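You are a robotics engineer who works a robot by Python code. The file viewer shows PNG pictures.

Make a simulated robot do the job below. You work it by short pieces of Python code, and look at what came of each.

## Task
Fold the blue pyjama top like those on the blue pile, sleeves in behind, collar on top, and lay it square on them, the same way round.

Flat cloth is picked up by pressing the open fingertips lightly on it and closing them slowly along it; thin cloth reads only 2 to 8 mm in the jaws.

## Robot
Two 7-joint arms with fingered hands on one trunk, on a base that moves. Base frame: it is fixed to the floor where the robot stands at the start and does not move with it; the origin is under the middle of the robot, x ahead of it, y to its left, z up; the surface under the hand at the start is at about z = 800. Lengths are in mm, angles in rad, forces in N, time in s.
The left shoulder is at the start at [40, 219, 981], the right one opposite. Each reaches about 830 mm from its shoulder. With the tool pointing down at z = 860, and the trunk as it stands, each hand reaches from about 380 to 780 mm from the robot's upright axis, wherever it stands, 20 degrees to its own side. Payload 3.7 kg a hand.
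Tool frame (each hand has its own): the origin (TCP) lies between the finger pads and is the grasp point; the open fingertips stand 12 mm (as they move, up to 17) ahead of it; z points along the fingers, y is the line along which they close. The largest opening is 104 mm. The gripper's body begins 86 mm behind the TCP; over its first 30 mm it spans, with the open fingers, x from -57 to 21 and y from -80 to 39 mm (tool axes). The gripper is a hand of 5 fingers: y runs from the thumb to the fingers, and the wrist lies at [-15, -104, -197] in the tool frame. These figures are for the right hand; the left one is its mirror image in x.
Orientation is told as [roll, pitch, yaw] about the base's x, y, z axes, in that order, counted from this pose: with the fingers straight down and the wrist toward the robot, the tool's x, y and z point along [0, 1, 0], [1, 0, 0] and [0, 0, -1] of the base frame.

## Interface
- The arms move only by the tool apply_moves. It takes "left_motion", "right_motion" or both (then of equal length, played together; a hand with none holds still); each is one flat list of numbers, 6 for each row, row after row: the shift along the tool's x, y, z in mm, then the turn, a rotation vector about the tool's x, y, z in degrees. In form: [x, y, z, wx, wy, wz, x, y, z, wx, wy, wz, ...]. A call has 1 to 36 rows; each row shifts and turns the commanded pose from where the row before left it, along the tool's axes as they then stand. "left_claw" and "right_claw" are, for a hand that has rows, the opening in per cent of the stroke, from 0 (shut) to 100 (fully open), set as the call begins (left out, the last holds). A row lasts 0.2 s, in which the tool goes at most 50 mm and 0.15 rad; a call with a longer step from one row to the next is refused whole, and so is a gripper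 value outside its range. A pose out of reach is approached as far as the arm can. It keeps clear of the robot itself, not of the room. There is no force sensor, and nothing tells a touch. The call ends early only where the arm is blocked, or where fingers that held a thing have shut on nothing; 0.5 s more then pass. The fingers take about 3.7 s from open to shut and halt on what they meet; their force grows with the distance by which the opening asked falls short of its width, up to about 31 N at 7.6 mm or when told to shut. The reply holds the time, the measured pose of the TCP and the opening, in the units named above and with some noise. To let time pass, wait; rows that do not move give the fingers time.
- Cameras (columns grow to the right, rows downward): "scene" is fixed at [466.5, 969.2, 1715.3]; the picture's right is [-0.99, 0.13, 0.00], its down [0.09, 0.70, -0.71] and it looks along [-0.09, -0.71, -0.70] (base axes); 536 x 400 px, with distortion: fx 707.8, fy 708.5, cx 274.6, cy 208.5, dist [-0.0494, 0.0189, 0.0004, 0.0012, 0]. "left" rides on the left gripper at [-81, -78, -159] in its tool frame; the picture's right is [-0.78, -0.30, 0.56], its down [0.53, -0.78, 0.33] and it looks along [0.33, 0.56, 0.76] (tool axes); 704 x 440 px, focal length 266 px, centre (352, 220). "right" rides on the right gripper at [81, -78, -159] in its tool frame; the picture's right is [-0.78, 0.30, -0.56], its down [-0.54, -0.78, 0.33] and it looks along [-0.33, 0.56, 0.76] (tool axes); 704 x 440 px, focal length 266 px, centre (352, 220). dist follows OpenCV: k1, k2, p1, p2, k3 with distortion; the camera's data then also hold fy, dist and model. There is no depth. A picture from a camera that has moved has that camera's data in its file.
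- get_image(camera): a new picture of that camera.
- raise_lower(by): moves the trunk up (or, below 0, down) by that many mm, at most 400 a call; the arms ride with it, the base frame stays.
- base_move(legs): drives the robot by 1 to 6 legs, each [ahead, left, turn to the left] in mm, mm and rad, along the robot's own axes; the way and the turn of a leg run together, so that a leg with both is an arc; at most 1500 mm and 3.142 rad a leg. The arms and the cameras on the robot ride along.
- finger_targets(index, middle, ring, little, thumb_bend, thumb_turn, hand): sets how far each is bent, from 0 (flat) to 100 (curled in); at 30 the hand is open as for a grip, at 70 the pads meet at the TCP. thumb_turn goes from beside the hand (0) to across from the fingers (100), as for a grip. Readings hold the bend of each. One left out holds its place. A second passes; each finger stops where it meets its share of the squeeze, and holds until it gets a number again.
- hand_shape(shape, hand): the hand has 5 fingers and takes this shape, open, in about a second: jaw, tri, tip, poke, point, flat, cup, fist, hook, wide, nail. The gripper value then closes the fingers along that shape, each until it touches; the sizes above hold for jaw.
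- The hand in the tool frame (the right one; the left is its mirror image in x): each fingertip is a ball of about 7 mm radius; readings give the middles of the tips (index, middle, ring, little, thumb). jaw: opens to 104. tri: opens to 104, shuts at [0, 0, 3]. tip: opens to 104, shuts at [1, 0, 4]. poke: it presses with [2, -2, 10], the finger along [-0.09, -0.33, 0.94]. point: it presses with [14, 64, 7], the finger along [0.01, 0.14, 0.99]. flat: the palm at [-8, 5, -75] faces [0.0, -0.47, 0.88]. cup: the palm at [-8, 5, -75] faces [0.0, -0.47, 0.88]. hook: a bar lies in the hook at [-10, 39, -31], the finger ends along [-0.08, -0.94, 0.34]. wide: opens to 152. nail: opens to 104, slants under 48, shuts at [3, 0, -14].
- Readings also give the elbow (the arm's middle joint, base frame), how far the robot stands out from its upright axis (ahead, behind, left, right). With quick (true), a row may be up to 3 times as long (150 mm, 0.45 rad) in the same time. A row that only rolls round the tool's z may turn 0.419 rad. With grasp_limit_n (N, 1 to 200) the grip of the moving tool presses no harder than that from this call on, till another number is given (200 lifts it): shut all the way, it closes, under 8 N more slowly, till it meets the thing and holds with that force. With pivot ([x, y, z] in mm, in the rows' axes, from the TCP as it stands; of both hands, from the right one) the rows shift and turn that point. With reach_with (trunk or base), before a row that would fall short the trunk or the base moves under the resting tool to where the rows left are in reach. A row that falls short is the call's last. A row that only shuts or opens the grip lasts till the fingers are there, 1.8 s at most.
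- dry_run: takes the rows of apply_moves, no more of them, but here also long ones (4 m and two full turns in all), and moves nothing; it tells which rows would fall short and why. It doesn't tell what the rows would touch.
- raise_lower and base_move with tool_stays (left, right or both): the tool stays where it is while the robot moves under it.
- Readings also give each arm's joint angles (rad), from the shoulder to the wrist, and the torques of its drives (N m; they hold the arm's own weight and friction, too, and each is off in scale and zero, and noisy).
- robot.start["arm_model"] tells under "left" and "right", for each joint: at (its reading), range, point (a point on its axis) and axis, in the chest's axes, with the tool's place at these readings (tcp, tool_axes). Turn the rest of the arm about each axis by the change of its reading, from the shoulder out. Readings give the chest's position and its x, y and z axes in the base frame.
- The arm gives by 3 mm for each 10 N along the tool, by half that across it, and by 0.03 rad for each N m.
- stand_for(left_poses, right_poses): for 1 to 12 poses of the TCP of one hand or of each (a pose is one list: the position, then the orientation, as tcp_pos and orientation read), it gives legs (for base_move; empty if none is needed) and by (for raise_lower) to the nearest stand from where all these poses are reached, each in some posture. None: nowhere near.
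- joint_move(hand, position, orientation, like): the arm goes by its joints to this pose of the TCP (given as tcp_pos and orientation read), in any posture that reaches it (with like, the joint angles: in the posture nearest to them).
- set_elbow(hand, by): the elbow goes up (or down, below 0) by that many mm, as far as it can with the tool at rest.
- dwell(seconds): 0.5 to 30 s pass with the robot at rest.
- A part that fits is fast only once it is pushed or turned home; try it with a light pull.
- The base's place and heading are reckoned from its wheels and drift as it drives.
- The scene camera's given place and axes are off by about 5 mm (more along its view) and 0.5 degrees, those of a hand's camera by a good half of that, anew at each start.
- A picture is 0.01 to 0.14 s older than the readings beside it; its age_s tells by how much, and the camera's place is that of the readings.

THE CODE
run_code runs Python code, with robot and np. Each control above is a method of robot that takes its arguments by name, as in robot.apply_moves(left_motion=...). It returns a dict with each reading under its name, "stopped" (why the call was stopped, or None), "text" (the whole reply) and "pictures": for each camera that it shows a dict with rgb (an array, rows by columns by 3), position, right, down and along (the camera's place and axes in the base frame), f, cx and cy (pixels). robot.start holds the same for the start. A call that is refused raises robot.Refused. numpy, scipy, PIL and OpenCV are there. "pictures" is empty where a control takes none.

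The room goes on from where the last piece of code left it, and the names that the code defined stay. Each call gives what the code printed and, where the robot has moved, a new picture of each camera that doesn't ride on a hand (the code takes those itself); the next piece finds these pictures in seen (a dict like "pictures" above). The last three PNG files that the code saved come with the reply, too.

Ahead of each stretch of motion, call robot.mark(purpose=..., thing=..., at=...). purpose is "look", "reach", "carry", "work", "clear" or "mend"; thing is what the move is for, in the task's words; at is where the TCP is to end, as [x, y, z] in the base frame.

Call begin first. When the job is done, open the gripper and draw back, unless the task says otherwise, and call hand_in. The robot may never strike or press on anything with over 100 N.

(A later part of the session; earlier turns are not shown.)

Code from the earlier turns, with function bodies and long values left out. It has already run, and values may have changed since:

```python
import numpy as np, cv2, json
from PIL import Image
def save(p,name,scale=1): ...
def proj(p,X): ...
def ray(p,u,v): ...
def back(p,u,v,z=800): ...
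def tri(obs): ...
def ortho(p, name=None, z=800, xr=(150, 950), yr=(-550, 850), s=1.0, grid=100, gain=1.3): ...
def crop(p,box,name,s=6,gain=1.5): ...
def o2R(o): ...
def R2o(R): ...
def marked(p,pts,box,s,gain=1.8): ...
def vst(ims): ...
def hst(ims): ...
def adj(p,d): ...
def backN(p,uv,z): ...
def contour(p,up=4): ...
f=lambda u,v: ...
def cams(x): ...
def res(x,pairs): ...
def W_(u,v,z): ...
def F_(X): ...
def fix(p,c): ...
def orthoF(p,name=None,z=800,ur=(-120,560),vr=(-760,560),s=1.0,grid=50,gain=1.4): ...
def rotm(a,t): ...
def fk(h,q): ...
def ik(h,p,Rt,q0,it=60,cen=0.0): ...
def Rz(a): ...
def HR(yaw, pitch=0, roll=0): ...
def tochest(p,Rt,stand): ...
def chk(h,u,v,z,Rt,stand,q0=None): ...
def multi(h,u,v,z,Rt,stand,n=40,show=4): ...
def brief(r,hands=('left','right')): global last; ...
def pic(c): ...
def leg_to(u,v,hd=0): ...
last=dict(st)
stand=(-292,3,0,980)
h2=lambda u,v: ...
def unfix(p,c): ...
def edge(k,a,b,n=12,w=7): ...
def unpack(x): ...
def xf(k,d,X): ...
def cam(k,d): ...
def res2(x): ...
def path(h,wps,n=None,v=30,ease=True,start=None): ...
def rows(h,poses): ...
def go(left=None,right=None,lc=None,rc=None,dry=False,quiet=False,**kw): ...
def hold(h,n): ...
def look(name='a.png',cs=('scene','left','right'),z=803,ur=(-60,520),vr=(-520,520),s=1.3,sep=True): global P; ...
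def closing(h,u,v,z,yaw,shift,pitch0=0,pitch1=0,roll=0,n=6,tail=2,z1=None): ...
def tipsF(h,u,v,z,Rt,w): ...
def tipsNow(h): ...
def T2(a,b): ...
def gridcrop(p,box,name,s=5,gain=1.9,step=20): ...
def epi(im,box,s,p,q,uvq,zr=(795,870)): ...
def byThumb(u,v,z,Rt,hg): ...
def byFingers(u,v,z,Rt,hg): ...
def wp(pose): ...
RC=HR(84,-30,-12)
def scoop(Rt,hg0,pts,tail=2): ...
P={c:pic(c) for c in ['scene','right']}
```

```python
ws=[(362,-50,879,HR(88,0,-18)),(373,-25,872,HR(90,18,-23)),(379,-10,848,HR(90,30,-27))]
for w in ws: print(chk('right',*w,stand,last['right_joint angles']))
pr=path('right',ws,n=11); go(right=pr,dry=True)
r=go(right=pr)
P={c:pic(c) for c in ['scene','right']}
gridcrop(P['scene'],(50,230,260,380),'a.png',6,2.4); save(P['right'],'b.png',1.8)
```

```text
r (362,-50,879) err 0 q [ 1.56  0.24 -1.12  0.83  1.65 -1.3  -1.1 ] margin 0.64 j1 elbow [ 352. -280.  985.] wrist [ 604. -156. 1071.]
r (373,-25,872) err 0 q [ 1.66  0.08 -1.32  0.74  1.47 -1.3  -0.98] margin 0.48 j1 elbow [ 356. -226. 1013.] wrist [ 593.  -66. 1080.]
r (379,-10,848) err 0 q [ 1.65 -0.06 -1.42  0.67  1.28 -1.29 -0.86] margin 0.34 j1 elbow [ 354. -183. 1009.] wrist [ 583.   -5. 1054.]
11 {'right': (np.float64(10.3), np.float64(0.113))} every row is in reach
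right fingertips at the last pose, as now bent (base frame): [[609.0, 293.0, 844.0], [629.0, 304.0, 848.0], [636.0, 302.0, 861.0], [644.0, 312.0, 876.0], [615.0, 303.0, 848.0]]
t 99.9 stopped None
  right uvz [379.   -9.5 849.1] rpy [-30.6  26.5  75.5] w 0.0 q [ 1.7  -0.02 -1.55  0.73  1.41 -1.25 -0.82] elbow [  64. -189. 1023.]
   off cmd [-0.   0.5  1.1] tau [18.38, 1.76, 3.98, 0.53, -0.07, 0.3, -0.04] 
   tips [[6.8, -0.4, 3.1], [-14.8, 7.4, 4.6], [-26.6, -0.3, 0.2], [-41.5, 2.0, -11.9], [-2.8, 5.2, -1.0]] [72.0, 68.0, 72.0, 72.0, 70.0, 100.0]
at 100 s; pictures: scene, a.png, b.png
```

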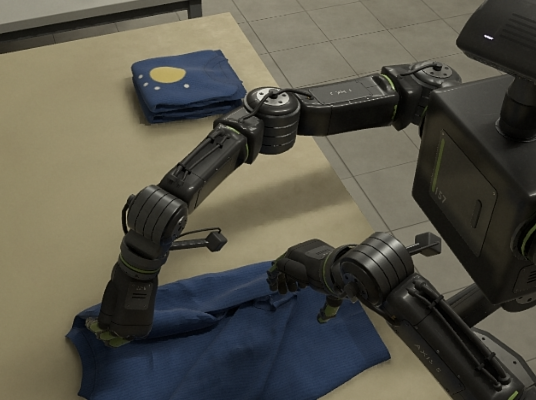

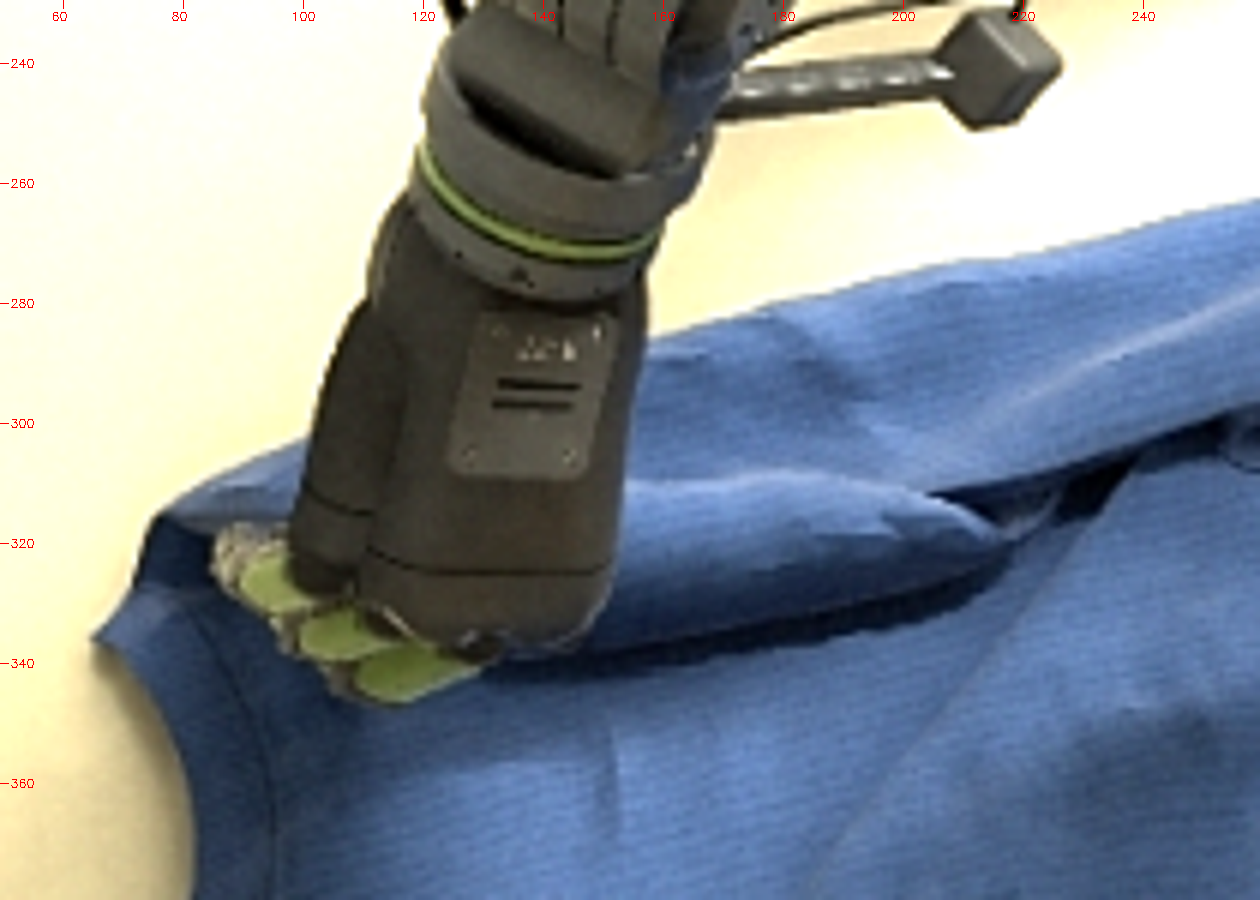

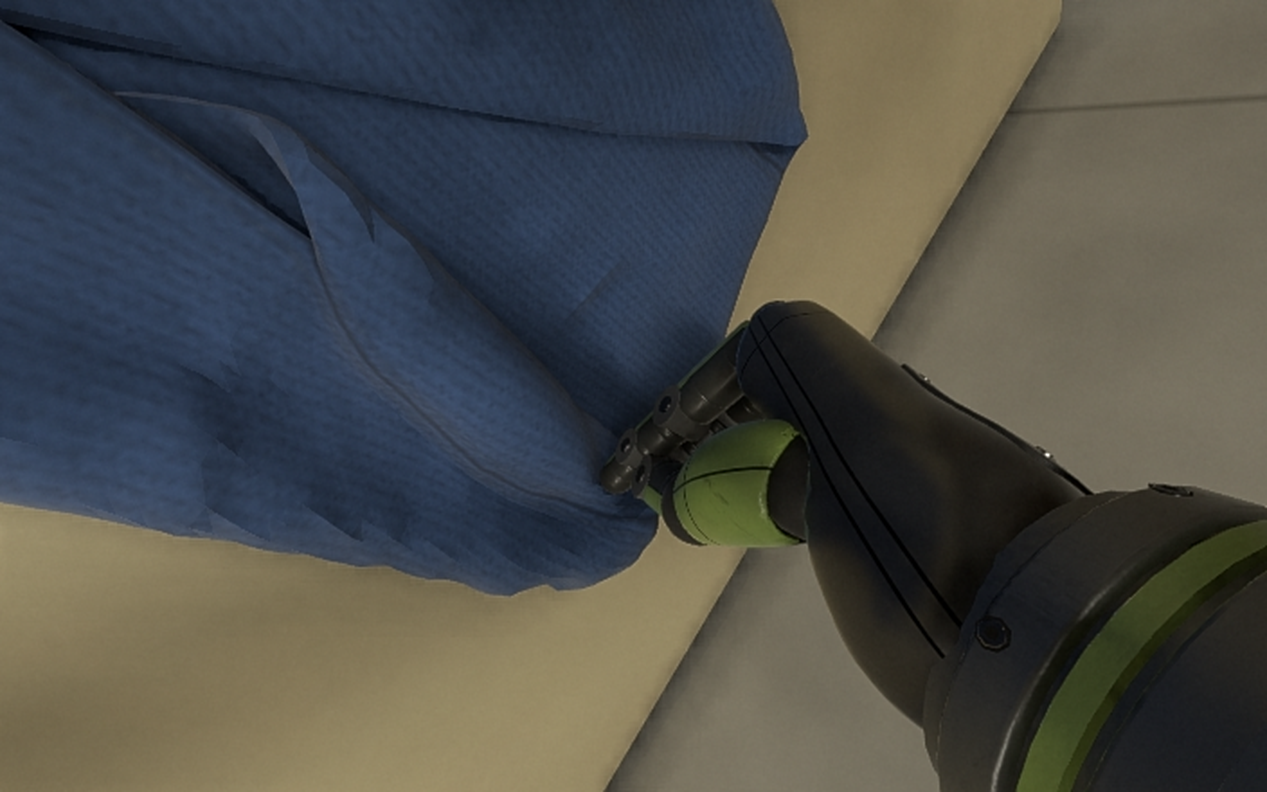

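```python
a=orthoF(P['right'],z=810,ur=(200,480),vr=(-150,150),s=2.2,gain=2.2,grid=25)
r=go(right=path('right',[(381,-10,835,HR(90,30,-27))],n=2))
robot.mark(purpose='clear',thing='right shoulder corner of the blue pyjama top',at=W_(250,-10,905).tolist())
pr=hold('right',4)+path('right',[(381,0,846,HR(90,30,-27)),(368,2,890,HR(90,24,-23)),(260,-15,915,HR(90,8,-8))],n=11)
r=go(right=pr,rc=45)
P={c:pic(c) for c in ['scene','left','right']}
Image.fromarray(hst([a,orthoF(P['scene'],z=808,ur=(-20,480),vr=(-150,200),s=1.9,gain=2.2,grid=25)])).save('a.png'); save(P['right'],'b.png',1.8); crop(P['scene'],(50,180,400,400),'c.png',3,2.2)
```

```text
t 100.8 stopped None
  right uvz [380.6  -9.2 835.6] rpy [-30.5  26.5  75.6] w 0.0 q [ 1.68 -0.02 -1.56  0.73  1.4  -1.23 -0.82] elbow [  64. -187. 1015.]
   off cmd [-0.4  0.8  0.6] tau [18.57, 1.62, 4.14, 0.64, -0.1, 0.31, -0.03] 
   tips [[6.8, -0.4, 3.1], [-14.8, 7.4, 4.6], [-26.6, -0.3, 0.2], [-41.5, 2.0, -11.9], [-2.8, 5.2, -1.0]] [72.0, 68.0, 72.0, 72.0, 70.0, 100.0]
t 105.2 stopped None
  right uvz [259.6 -15.  915.7] rpy [-8.   8.  89.1] w 46.8 q [ 1.71  0.31 -1.3   1.18  1.79 -1.44 -0.7 ] elbow [  54. -294. 1029.]
   off cmd [-0.4 -0.   0.7] tau [17.31, 0.63, 5.99, 1.21, 0.54, 0.27, -0.04] 
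   tips [[5.2, 29.6, 4.3], [-10.3, 29.9, 3.9], [-27.8, 31.0, 1.9], [-41.5, 33.1, -12.1], [0.1, -31.9, 2.8]] [52.0, 52.0, 52.0, 52.0, 52.0, 100.0]
at 105 s; pictures: scene, a.png, b.png, c.png
```

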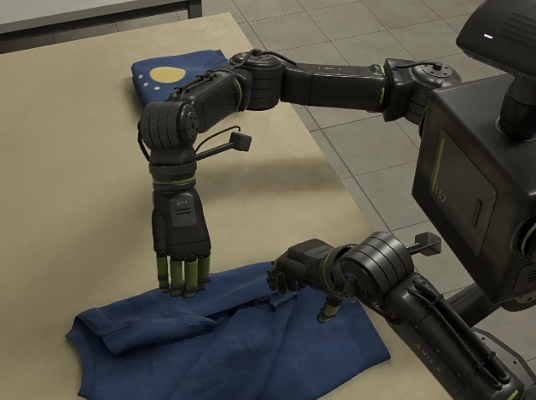

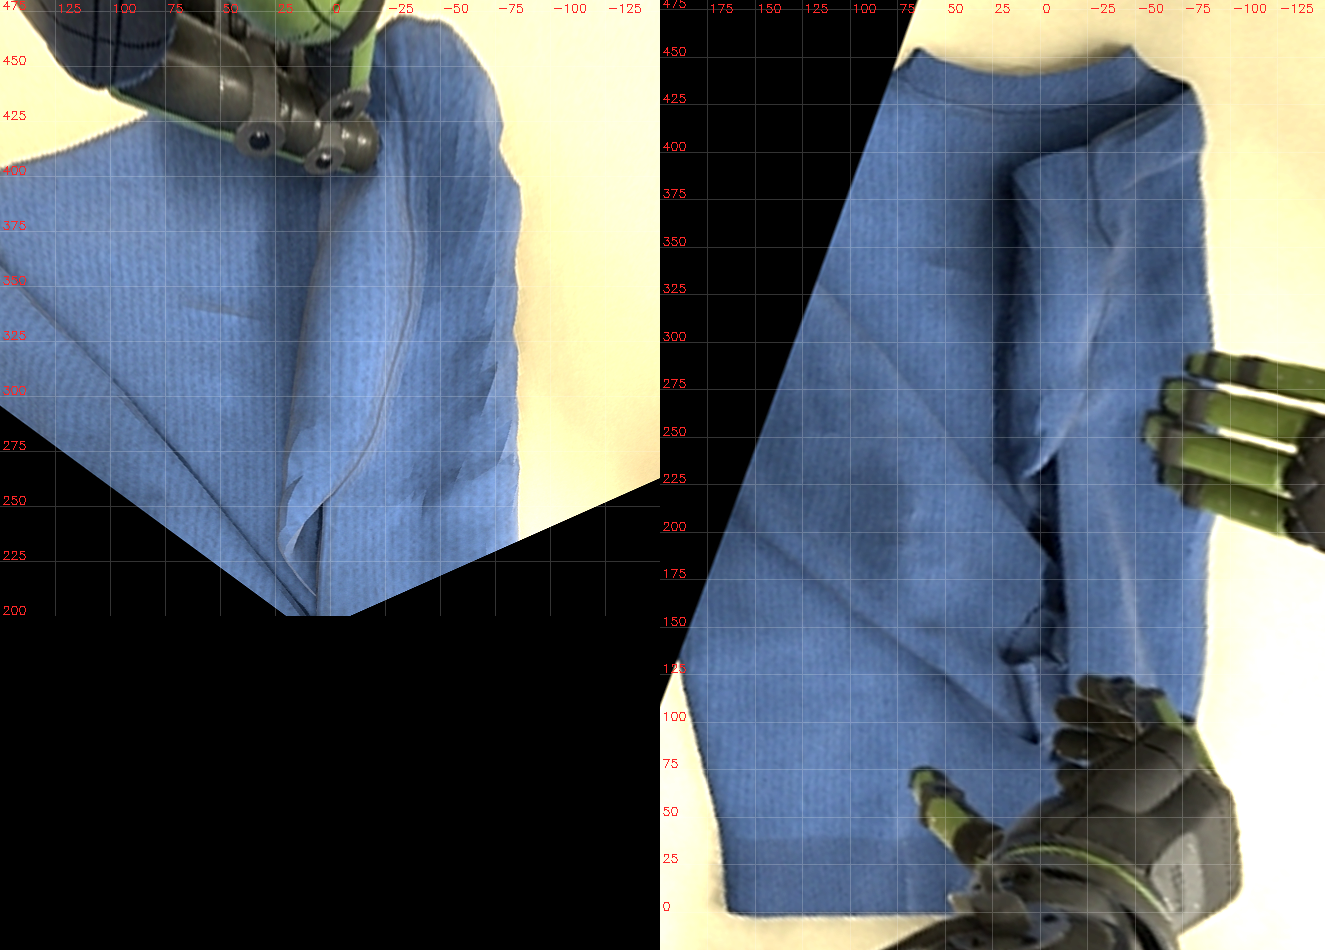

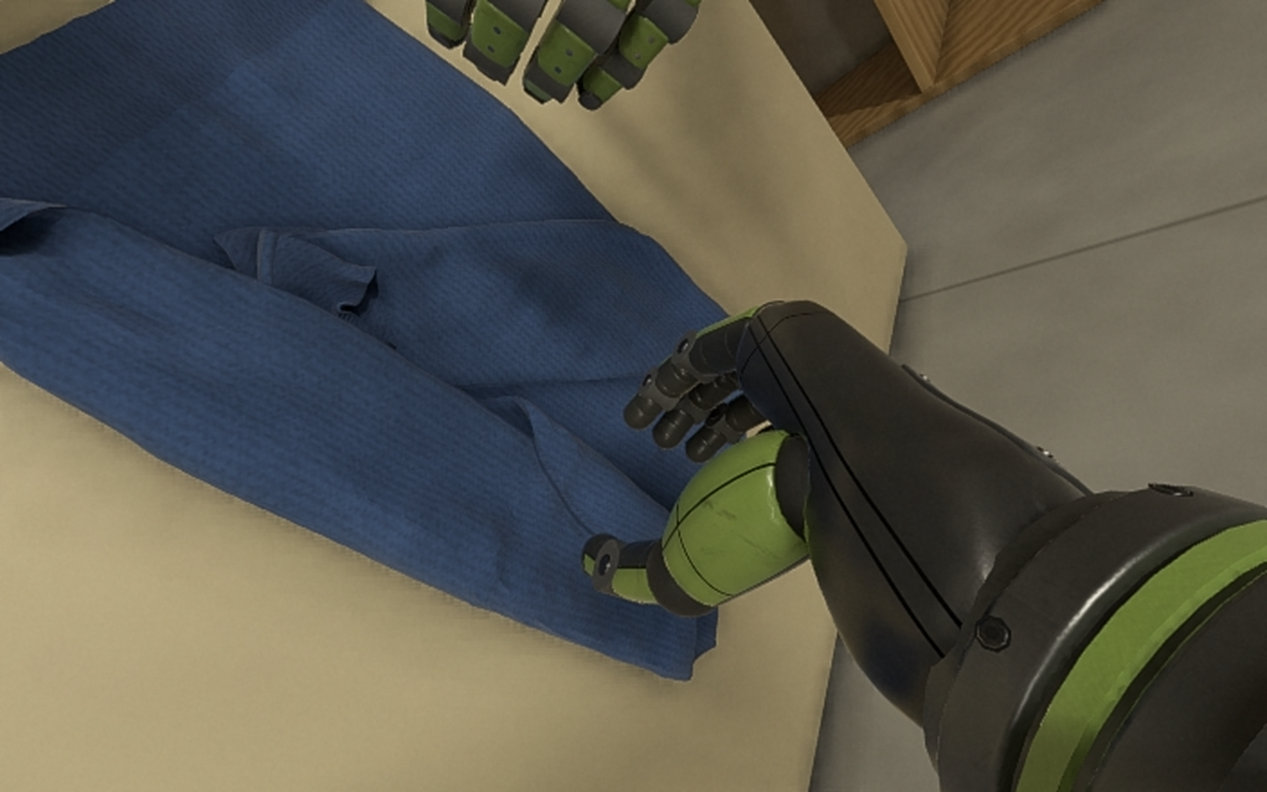

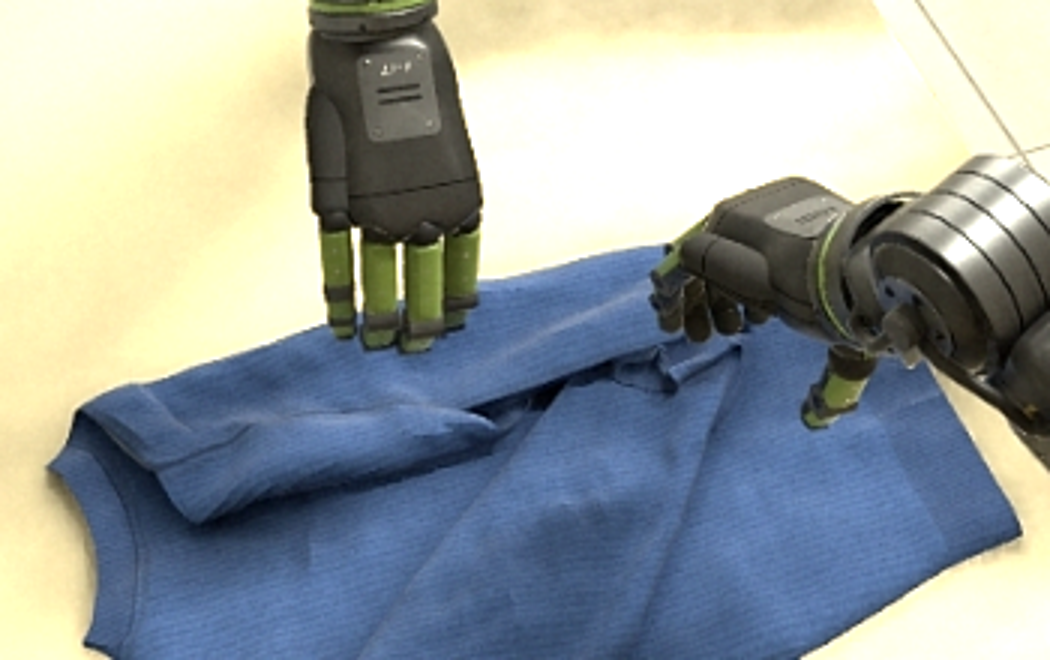

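```python
LB=HR(-90,-12,10); RD=HR(135,2)
print(chk('left',335,178,815,LB,stand,last['left_joint angles'])); print(chk('right',21,143,812,RD,stand,last['right_joint angles']))
robot.mark(purpose='reach',thing='left sleeve crease and left hem corner of the blue pyjama top',at=W_(335,178,815).tolist())
pl=path('left',[(220,185,915,HR(-86,-8,8)),(330,182,860,LB),(333,182,838,LB)],n=14)
pr=path('right',[(130,-5,915,HR(105,5,-3)),(45,95,885,HR(128,2)),(22,140,845,RD),(21,143,826,RD)],n=18)
go(left=pl,right=pr,dry=True)
r=go(left=pl,right=pr,lc=42,rc=48)
P={c:pic(c) for c in ['scene','left','right']}
save(P['left'],'a.png',1.6); save(P['right'],'b.png',1.6)
Image.fromarray(hst([orthoF(P['left'],z=805,ur=(200,430),vr=(80,240),s=3.6,gain=1.8,grid=25),orthoF(P['right'],z=803,ur=(-40,190),vr=(60,220),s=3.6,gain=1.8,grid=25)])).save('c.png')
```

```text
l (335,178,815) err 0 q [ 1.36  0.48 -0.92  0.76  1.85 -1.48 -1.43] margin 0.52 j5 elbow [325. 348. 932.] wrist [612. 318. 986.]
r (21,143,812) err 0 q [ 1.47  0.01 -1.36  1.54  1.92 -1.37 -0.84] margin 0.41 j1 elbow [ 356. -203.  953.] wrist [ 393.   82. 1013.]
18 {'left': (np.float64(32.9), np.float64(0.029)), 'right': (np.float64(31.2), np.float64(0.088))} every row is in reach
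left fingertips at the last pose, as now bent (base frame): [[528.0, 444.0, 840.0], [544.0, 447.0, 844.0], [560.0, 451.0, 850.0], [572.0, 454.0, 864.0], [523.0, 504.0, 829.0]]
right fingertips at the last pose, as now bent (base frame): [[202.0, 382.0, 822.0], [211.0, 396.0, 822.0], [219.0, 411.0, 825.0], [225.0, 424.0, 838.0], [257.0, 353.0, 825.0]]
t 109.9 stopped None
  left uvz [334.1 181.3 838.7] rpy [ 10.2 -11.7 -92.2] w 44.0 q [ 1.46  0.53 -1.12  0.8   2.02 -1.44 -1.4 ] elbow [ 32. 366. 958.]
  right uvz [ 20.4 143.2 826.9] rpy [  0.    2.  134.9] w 49.0 q [ 1.51  0.02 -1.35  1.56  1.95 -1.37 -0.82] elbow [  67. -202.  966.]
   off cmd [ 1.1 -0.7  0.7] tau [18.52, 0.29, 3.74, 1.63, 0.77, 0.35, -0.09] 
   tips [[-6.0, 29.2, 4.2], [10.9, 28.7, 2.9], [27.2, 30.0, 0.7], [43.3, 30.6, -12.3], [-0.2, -30.0, 3.2]] [53.0, 53.0, 53.0, 53.0, 54.0, 100.0]
   off cmd [-0.6  0.2  0.9] tau [14.18, -0.1, 6.71, 1.2, 0.78, 0.22, -0.09] 
   tips [[5.9, 32.6, 3.7], [-10.9, 31.8, 3.7], [-28.5, 32.5, 1.4], [-43.0, 34.1, -12.5], [0.1, -31.9, 2.8]] [51.0, 50.0, 51.0, 51.0, 51.0, 100.0]
at 110 s; pictures: scene, a.png, b.png, c.png
```

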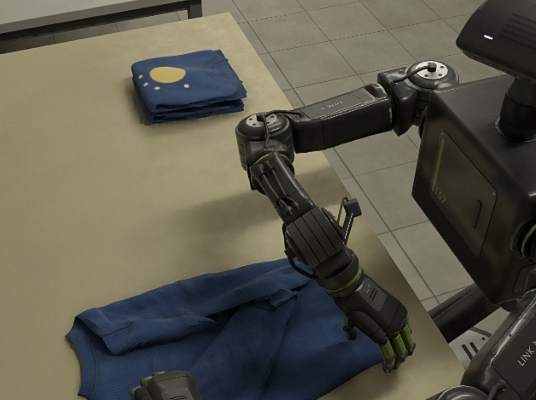

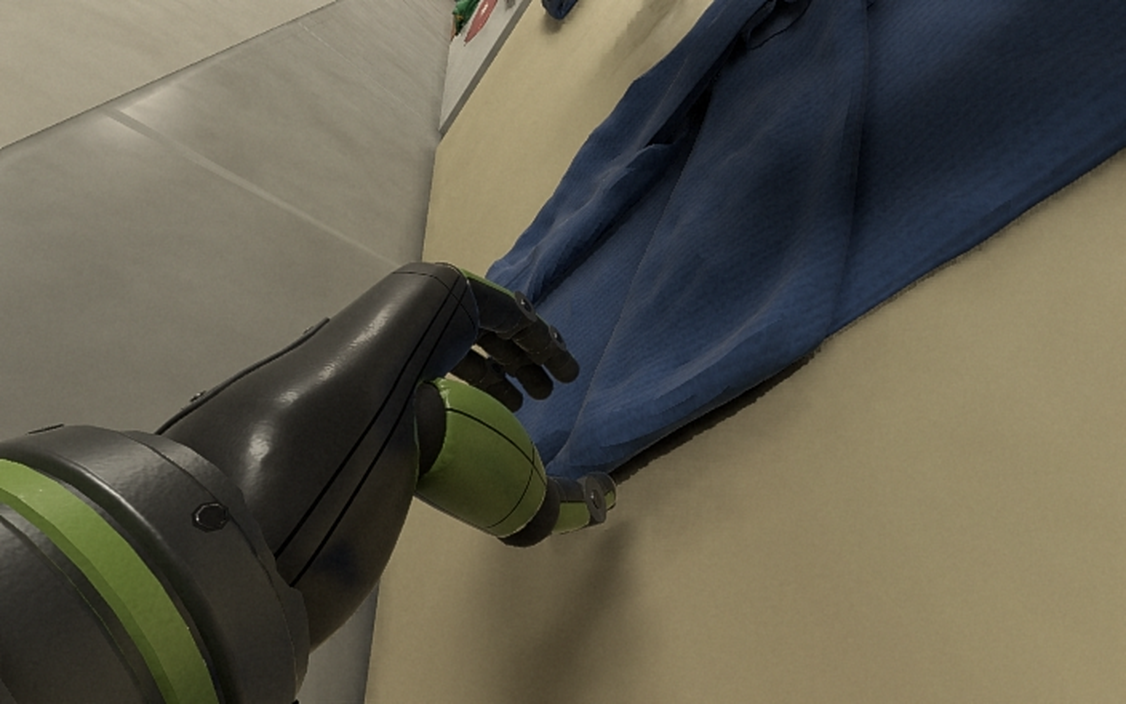

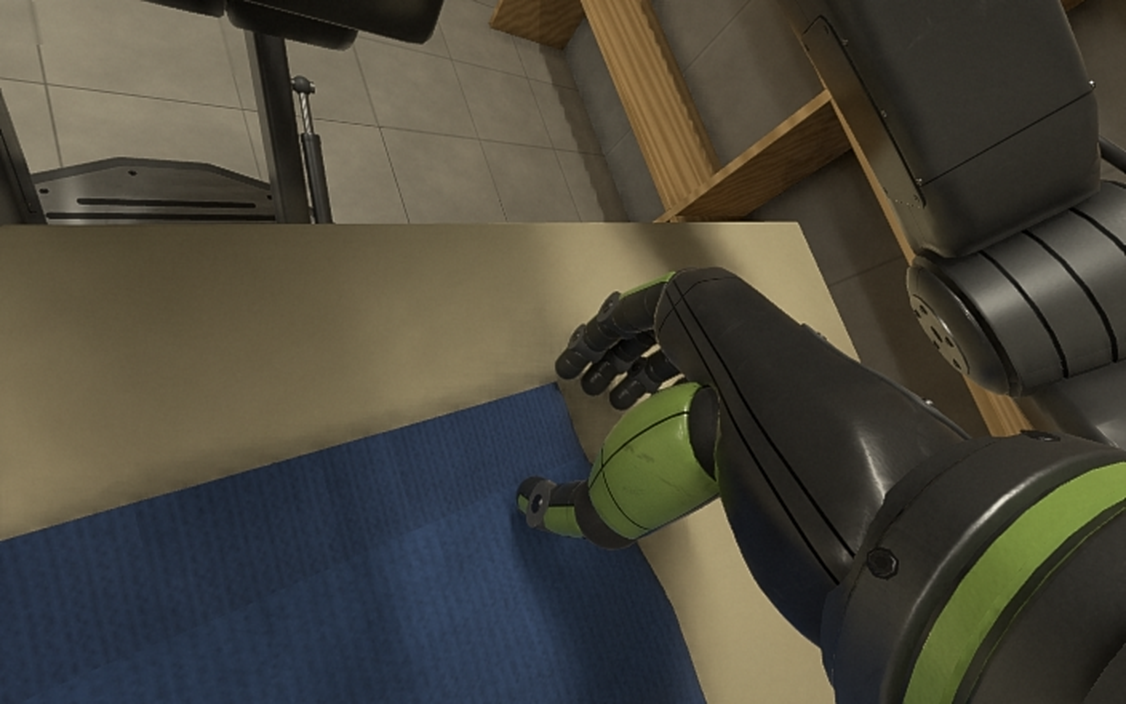

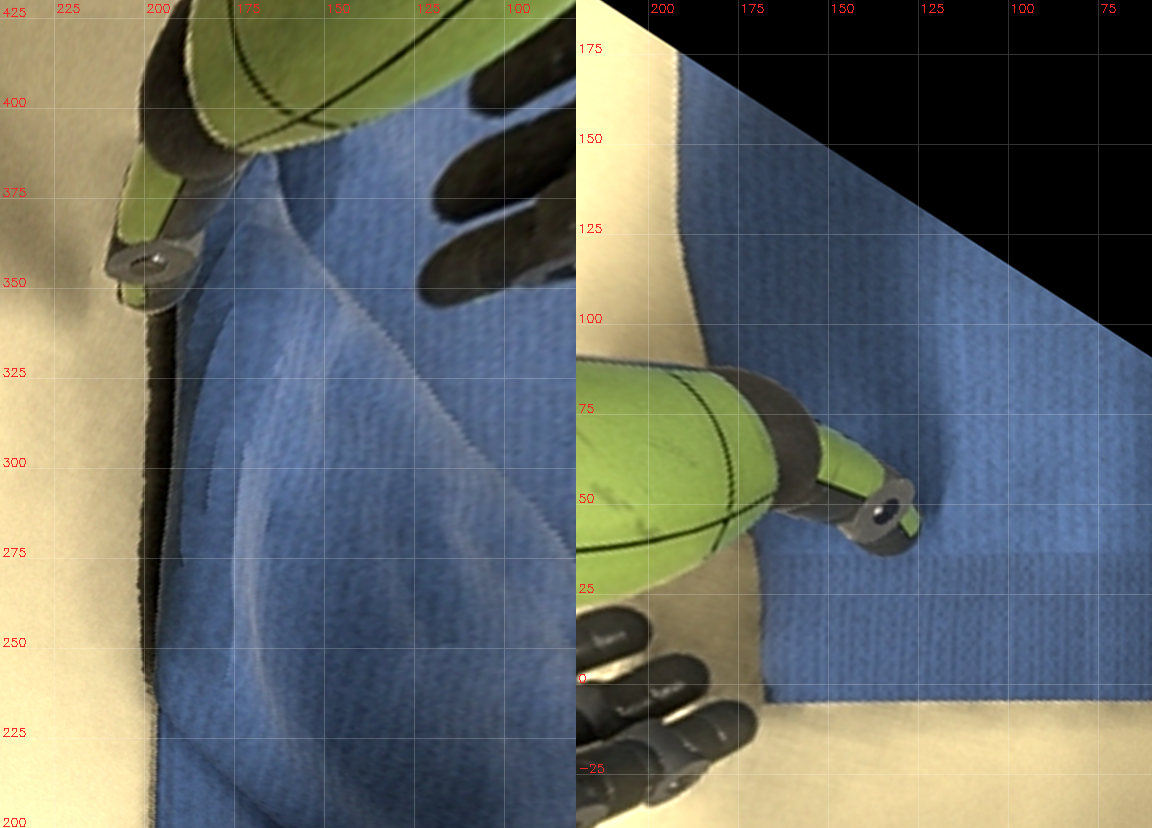

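```python
b=byThumb(338,204,805.5,LB,30); print(tipsF('left',*wp(b),44))
r=go(left=path('left',[wp(b)],n=4),right=path('right',[(16,144,809,RD)],n=4))
print(tipsNow('left'),tipsNow('right'))
P={c:pic(c) for c in ['left','right']}
Image.fromarray(hst([marked(P['left'],[],(284,200,444,360),4,2.2),marked(P['right'],[],(260,200,420,360),4,2.2)])).save('a.png')
```

```text
[[330.1 146.1 808.7]
 [346.9 146.1 811.6]
 [361.9 146.  818.5]
 [375.5 146.5 833.4]
 [338.  203.5 798.6]]
t 111.2 stopped None
  left uvz [337.4 174.9 815.2] rpy [ 10.2 -11.7 -92.2] w 44.0 q [ 1.42  0.51 -1.12  0.79  2.01 -1.41 -1.43] elbow [ 33. 361. 947.]
  right uvz [ 15.2 144.9 812.7] rpy [ -0.2   1.7 134.9] w 48.7 q [ 1.48  0.02 -1.36  1.59  1.92 -1.34 -0.81] elbow [  66. -202.  956.]
   off cmd [ 1.1 -0.4  0.4] tau [18.17, 0.63, 3.85, 2.28, 0.89, 0.41, -0.02] 
   tips [[-6.0, 29.2, 4.2], [10.9, 28.7, 2.9], [27.2, 30.0, 0.7], [43.3, 30.6, -12.3], [-0.2, -30.0, 3.2]] [53.0, 53.0, 53.0, 53.0, 54.0, 100.0]
   off cmd [-0.8  0.9  3.7] tau [11.79, 0.12, 4.5, 1.8, 0.46, -0.22, -0.13] 
   tips [[6.5, 31.3, 4.4], [-10.9, 31.8, 3.7], [-28.5, 32.5, 1.4], [-43.0, 34.1, -12.5], [0.8, -32.8, 3.1]] [52.0, 51.0, 51.0, 51.0, 51.0, 100.0]
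[[331.1 145.5 809. ]
 [347.6 146.2 813.1]
 [363.2 145.4 818.3]
 [376.8 147.5 833.8]
 [338.9 203.6 799. ]] [[-11.4 162.4 800.3]
 [  0.6 175.  801.1]
 [ 12.5 188.  803.4]
 [ 21.3 199.6 817.3]
 [ 37.9 121.  803.6]]
at 111 s; pictures: scene, a.png
```

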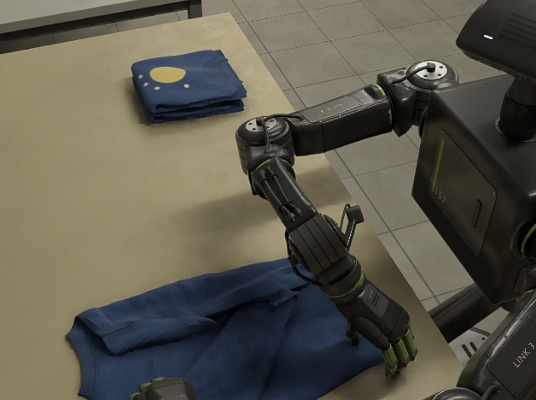

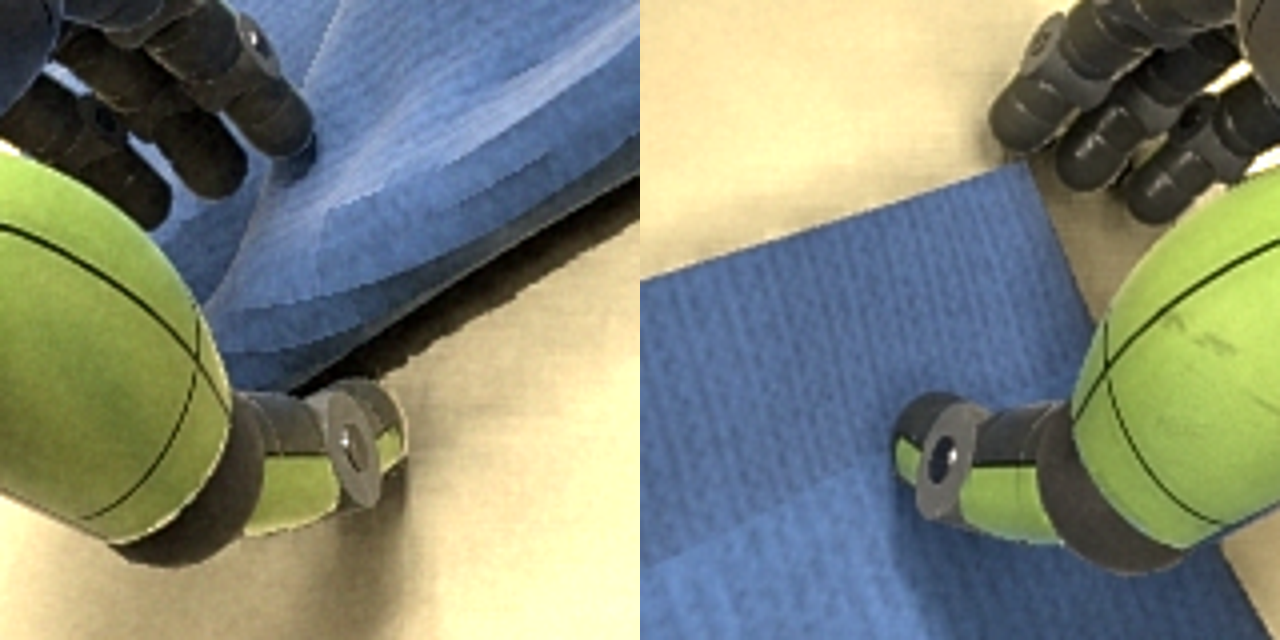

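```python
r=go(left=scoop(LB,30,[(338,204,805),(338,192,805),(338,184,811)]),right=closing('right',16,144,809.3,135,-20,2,0,0,n=9,tail=2),lc=0,rc=0)
P={c:pic(c) for c in ['scene','left','right']}
Image.fromarray(hst([marked(P['left'],[],(264,180,464,380),3,2.2),marked(P['right'],[],(240,180,440,380),3,2.2)])).save('a.png')
```

```text
t 113.9 stopped None
  left uvz [337.4 176.  816.8] rpy [ 10.2 -11.7 -92.2] w 0.0 q [ 1.42  0.5  -1.12  0.78  2.01 -1.41 -1.44] elbow [ 34. 360. 947.]
  right uvz [ 28.8 130.9 813.8] rpy [  0.    0.  134.9] w 0.0 q [ 1.46  0.06 -1.34  1.57  1.94 -1.37 -0.87] elbow [  66. -217.  950.]
   off cmd [ 0.3 -0.4  0.9] tau [18.58, 0.28, 3.62, 2.2, 0.81, 0.42, -0.03] 
   tips [[-7.0, 4.1, 4.6], [10.8, 1.2, 2.9], [27.8, -0.3, 0.1], [41.8, 2.2, -12.4], [0.2, -8.5, 2.9]] [68.0, 72.0, 72.0, 72.0, 70.0, 100.0]
   off cmd [-1.3  1.   4.5] tau [11.96, 0.11, 3.8, 1.08, 0.13, -0.12, -0.21] 
   tips [[6.8, 6.2, 5.2], [-12.2, 2.9, 5.4], [-27.8, -0.6, -0.5], [-43.4, 0.3, -11.4], [-0.3, -9.7, 3.8]] [68.0, 70.0, 72.0, 72.0, 70.0, 100.0]
at 114 s; pictures: scene, a.png
```

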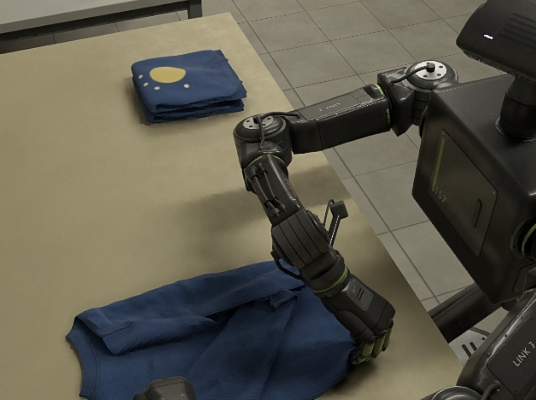

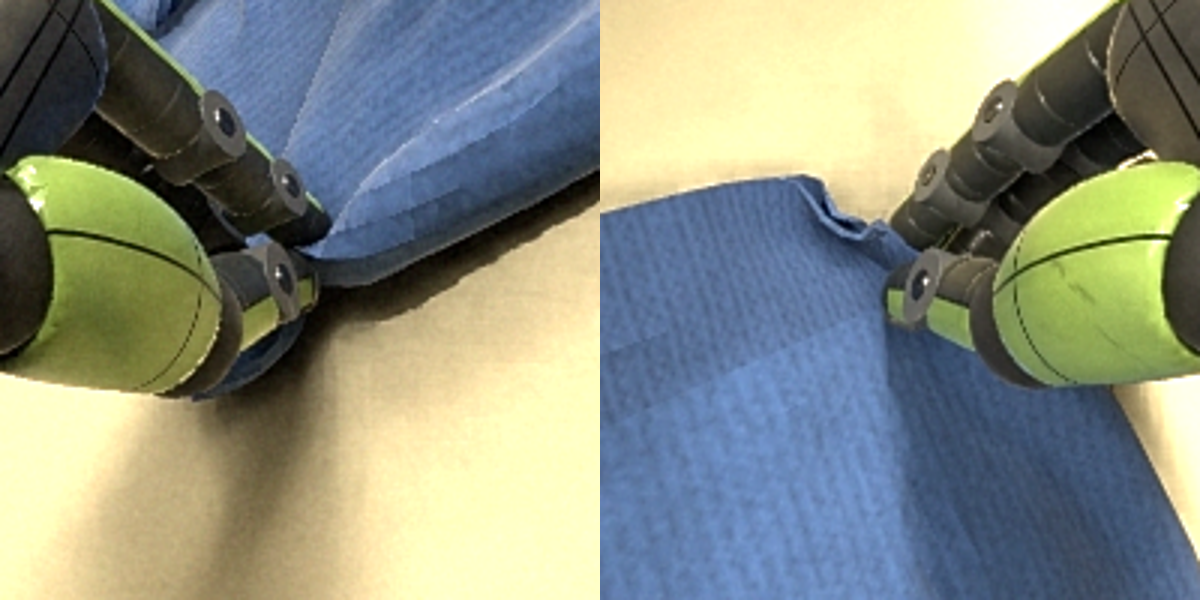

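```python
robot.mark(purpose='work',thing='left side of the blue pyjama top, folded in over the back',at=W_(338,46,836).tolist())
pl=path('left',[(338,163,848,HR(-90,-6,11)),(340,125,886,HR(-90,6,13)),(342,80,888,HR(-90,18,16))],n=11)
pr=path('right',[(29,120,836,HR(124,-2)),(27,94,870,HR(102,-8)),(25,68,878,HR(84,-12))],n=11)
go(left=pl,right=pr,dry=True)
r=go(left=pl,right=pr)
P={c:pic(c) for c in ['scene','left','right']}
crop(P['scene'],(50,180,450,400),'a.png',3,2.2); save(P['left'],'b.png',1.6); save(P['right'],'c.png',1.6)
```

```text
11 {'left': (np.float64(19.4), np.float64(0.073)), 'right': (np.float64(13.9), np.float64(0.124))} every row is in reach
left fingertips at the last pose, as now bent (base frame): [[554.0, 373.0, 881.0], [568.0, 383.0, 891.0], [584.0, 384.0, 897.0], [596.0, 380.0, 911.0], [558.0, 383.0, 889.0]]
right fingertips at the last pose, as now bent (base frame): [[243.0, 305.0, 876.0], [260.0, 304.0, 874.0], [278.0, 301.0, 879.0], [293.0, 301.0, 891.0], [251.0, 290.0, 873.0]]
t 117.7 stopped None
  left uvz [342.6  78.5 887.6] rpy [ 16.8  17.3 -84.7] w 0.0 q [ 1.73  0.23 -1.4   0.88  1.66 -1.41 -0.95] elbow [  58.  275. 1030.]
  right uvz [ 23.7  67.6 879.4] rpy [  0.3 -12.2  84.1] w 0.0 q [ 1.57  0.54 -1.28  2.19  1.55 -0.96  0.24] elbow [  32. -362.  981.]
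   off cmd [ 0.6 -1.5 -0.4] tau [18.74, 0.44, 3.86, 0.63, 0.14, 0.68, -0.06] 
   tips [[-7.1, 6.7, 5.6], [10.9, -2.4, 1.7], [27.8, -0.3, 0.1], [41.8, 2.2, -12.4], [1.4, -3.4, 2.0]] [66.0, 73.0, 72.0, 72.0, 73.0, 100.0]
   off cmd [-1.3 -0.4  1.4] tau [12.43, -0.15, 6.19, -0.18, 0.11, 0.63, -0.09] 
   tips [[6.8, 6.2, 5.2], [-11.7, 3.7, 6.0], [-27.8, -0.6, -0.5], [-43.4, 0.3, -11.4], [0.2, -7.5, 3.8]] [69.0, 70.0, 72.0, 72.0, 70.0, 100.0]
at 118 s; pictures: scene, a.png, b.png, c.png
```

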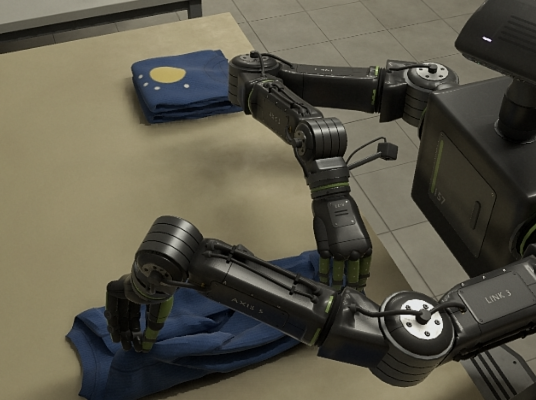

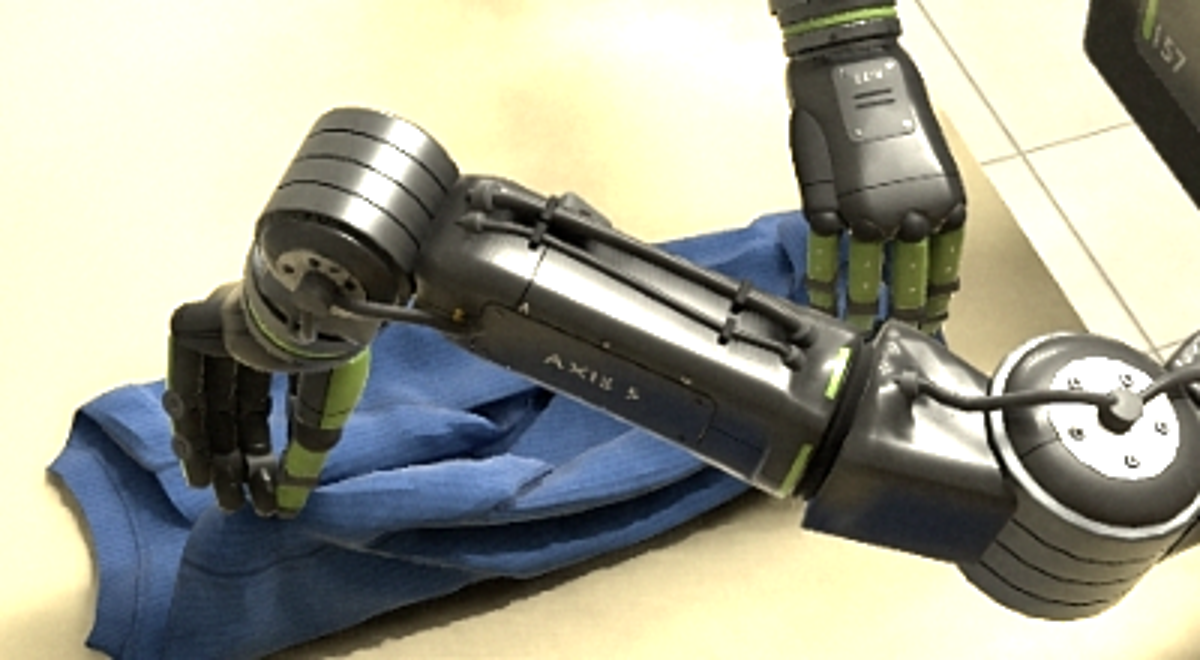

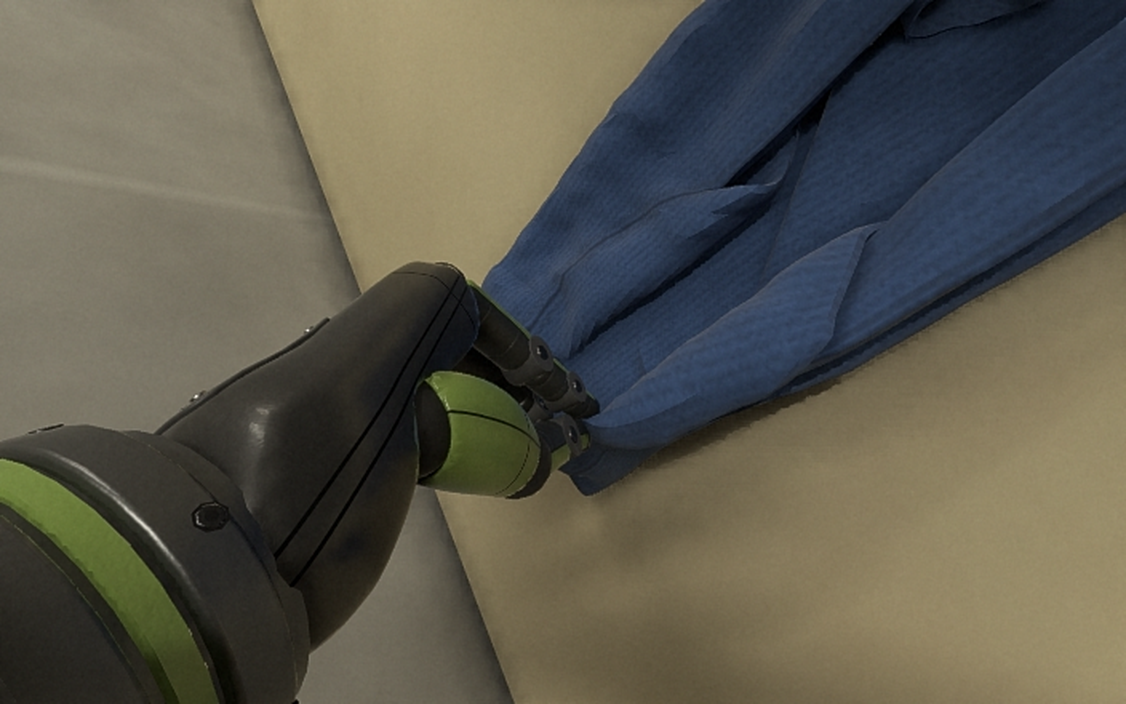

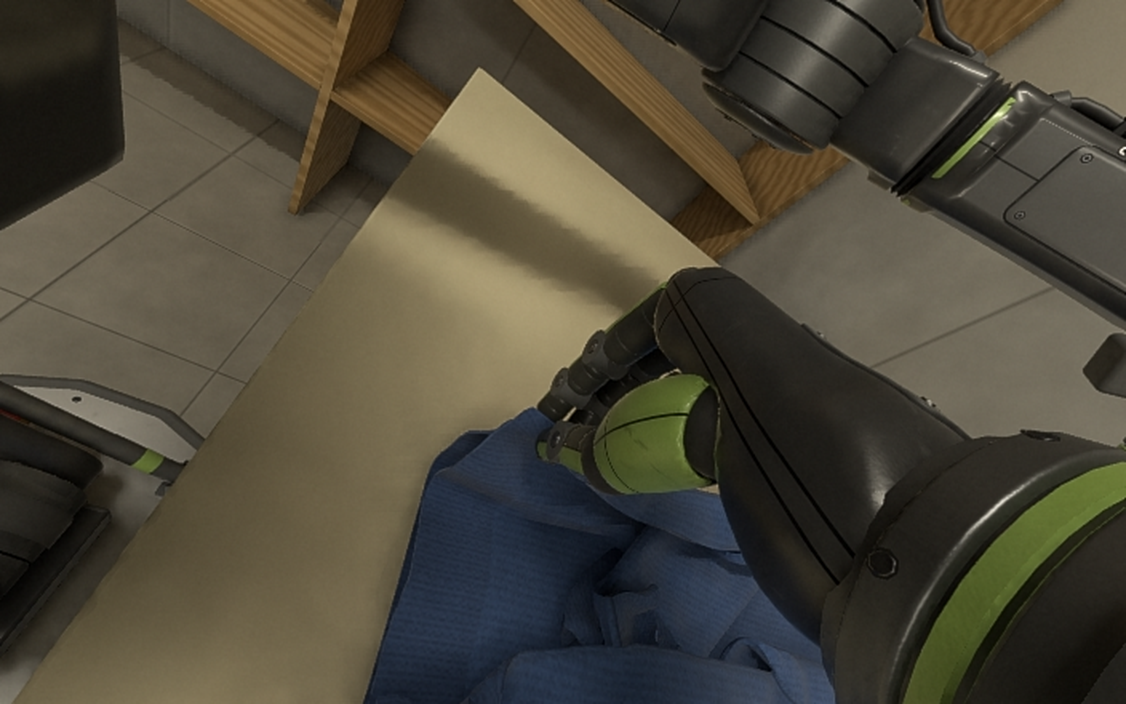

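```python
pl=path('left',[(344,56,868,HR(-90,26,18)),(344,44,838,HR(-90,33,20))],n=7)
pr=path('right',[(23,72,868,HR(70,-14))],n=7)
go(left=pl,right=pr,dry=True)
r=go(left=pl,right=pr)
P={c:pic(c) for c in ['scene','left','right']}
crop(P['scene'],(50,180,450,400),'a.png',3,2.2); save(P['left'],'b.png',1.6)
orthoF(P['left'],'c.png',z=806,ur=(60,480),vr=(-120,200),s=2.2,gain=2.2,grid=25); print(F_(P['left']['position']))
```

```text
7 {'left': (np.float64(12.5), np.float64(0.057)), 'right': (np.float64(2.3), np.float64(0.052))} every row is in reach
left fingertips at the last pose, as now bent (base frame): [[565.0, 339.0, 829.0], [577.0, 348.0, 842.0], [593.0, 349.0, 849.0], [605.0, 342.0, 861.0], [568.0, 347.0, 839.0]]
right fingertips at the last pose, as now bent (base frame): [[242.0, 310.0, 866.0], [259.0, 306.0, 864.0], [275.0, 298.0, 869.0], [289.0, 294.0, 881.0], [246.0, 295.0, 863.0]]
t 120.2 stopped None
  left uvz [344.8  43.5 838.3] rpy [ 23.6  30.7 -77.4] w 0.0 q [ 1.71  0.06 -1.57  0.86  1.47 -1.37 -0.76] elbow [  64.  221. 1025.]
  right uvz [ 22.6  71.7 868.6] rpy [  0.  -14.   70.2] w 0.0 q [ 1.56  0.52 -1.33  2.32  1.19 -1.02  0.7 ] elbow [  34. -357.  981.]
   off cmd [ 0.8 -0.5  0.3] tau [18.84, 0.91, 3.49, -0.24, -0.15, 0.41, -0.08] 
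   tips [[-7.1, 6.7, 5.6], [10.9, -2.4, 1.7], [27.8, -0.3, 0.1], [41.8, 2.2, -12.4], [1.2, -3.8, 2.5]] [66.0, 73.0, 72.0, 72.0, 73.0, 100.0]
   off cmd [-0.4 -0.3  0.6] tau [11.56, -0.07, 5.76, -0.25, -0.35, 0.5, -0.05] 
   tips [[6.8, 6.2, 5.2], [-10.4, 1.2, 5.6], [-27.8, -0.6, -0.5], [-43.4, 0.3, -11.4], [-0.2, -7.7, 4.0]] [69.0, 71.0, 72.0, 72.0, 70.0, 100.0]
[209.935  25.413 976.327]
at 120 s; pictures: scene, a.png, b.png, c.png
```

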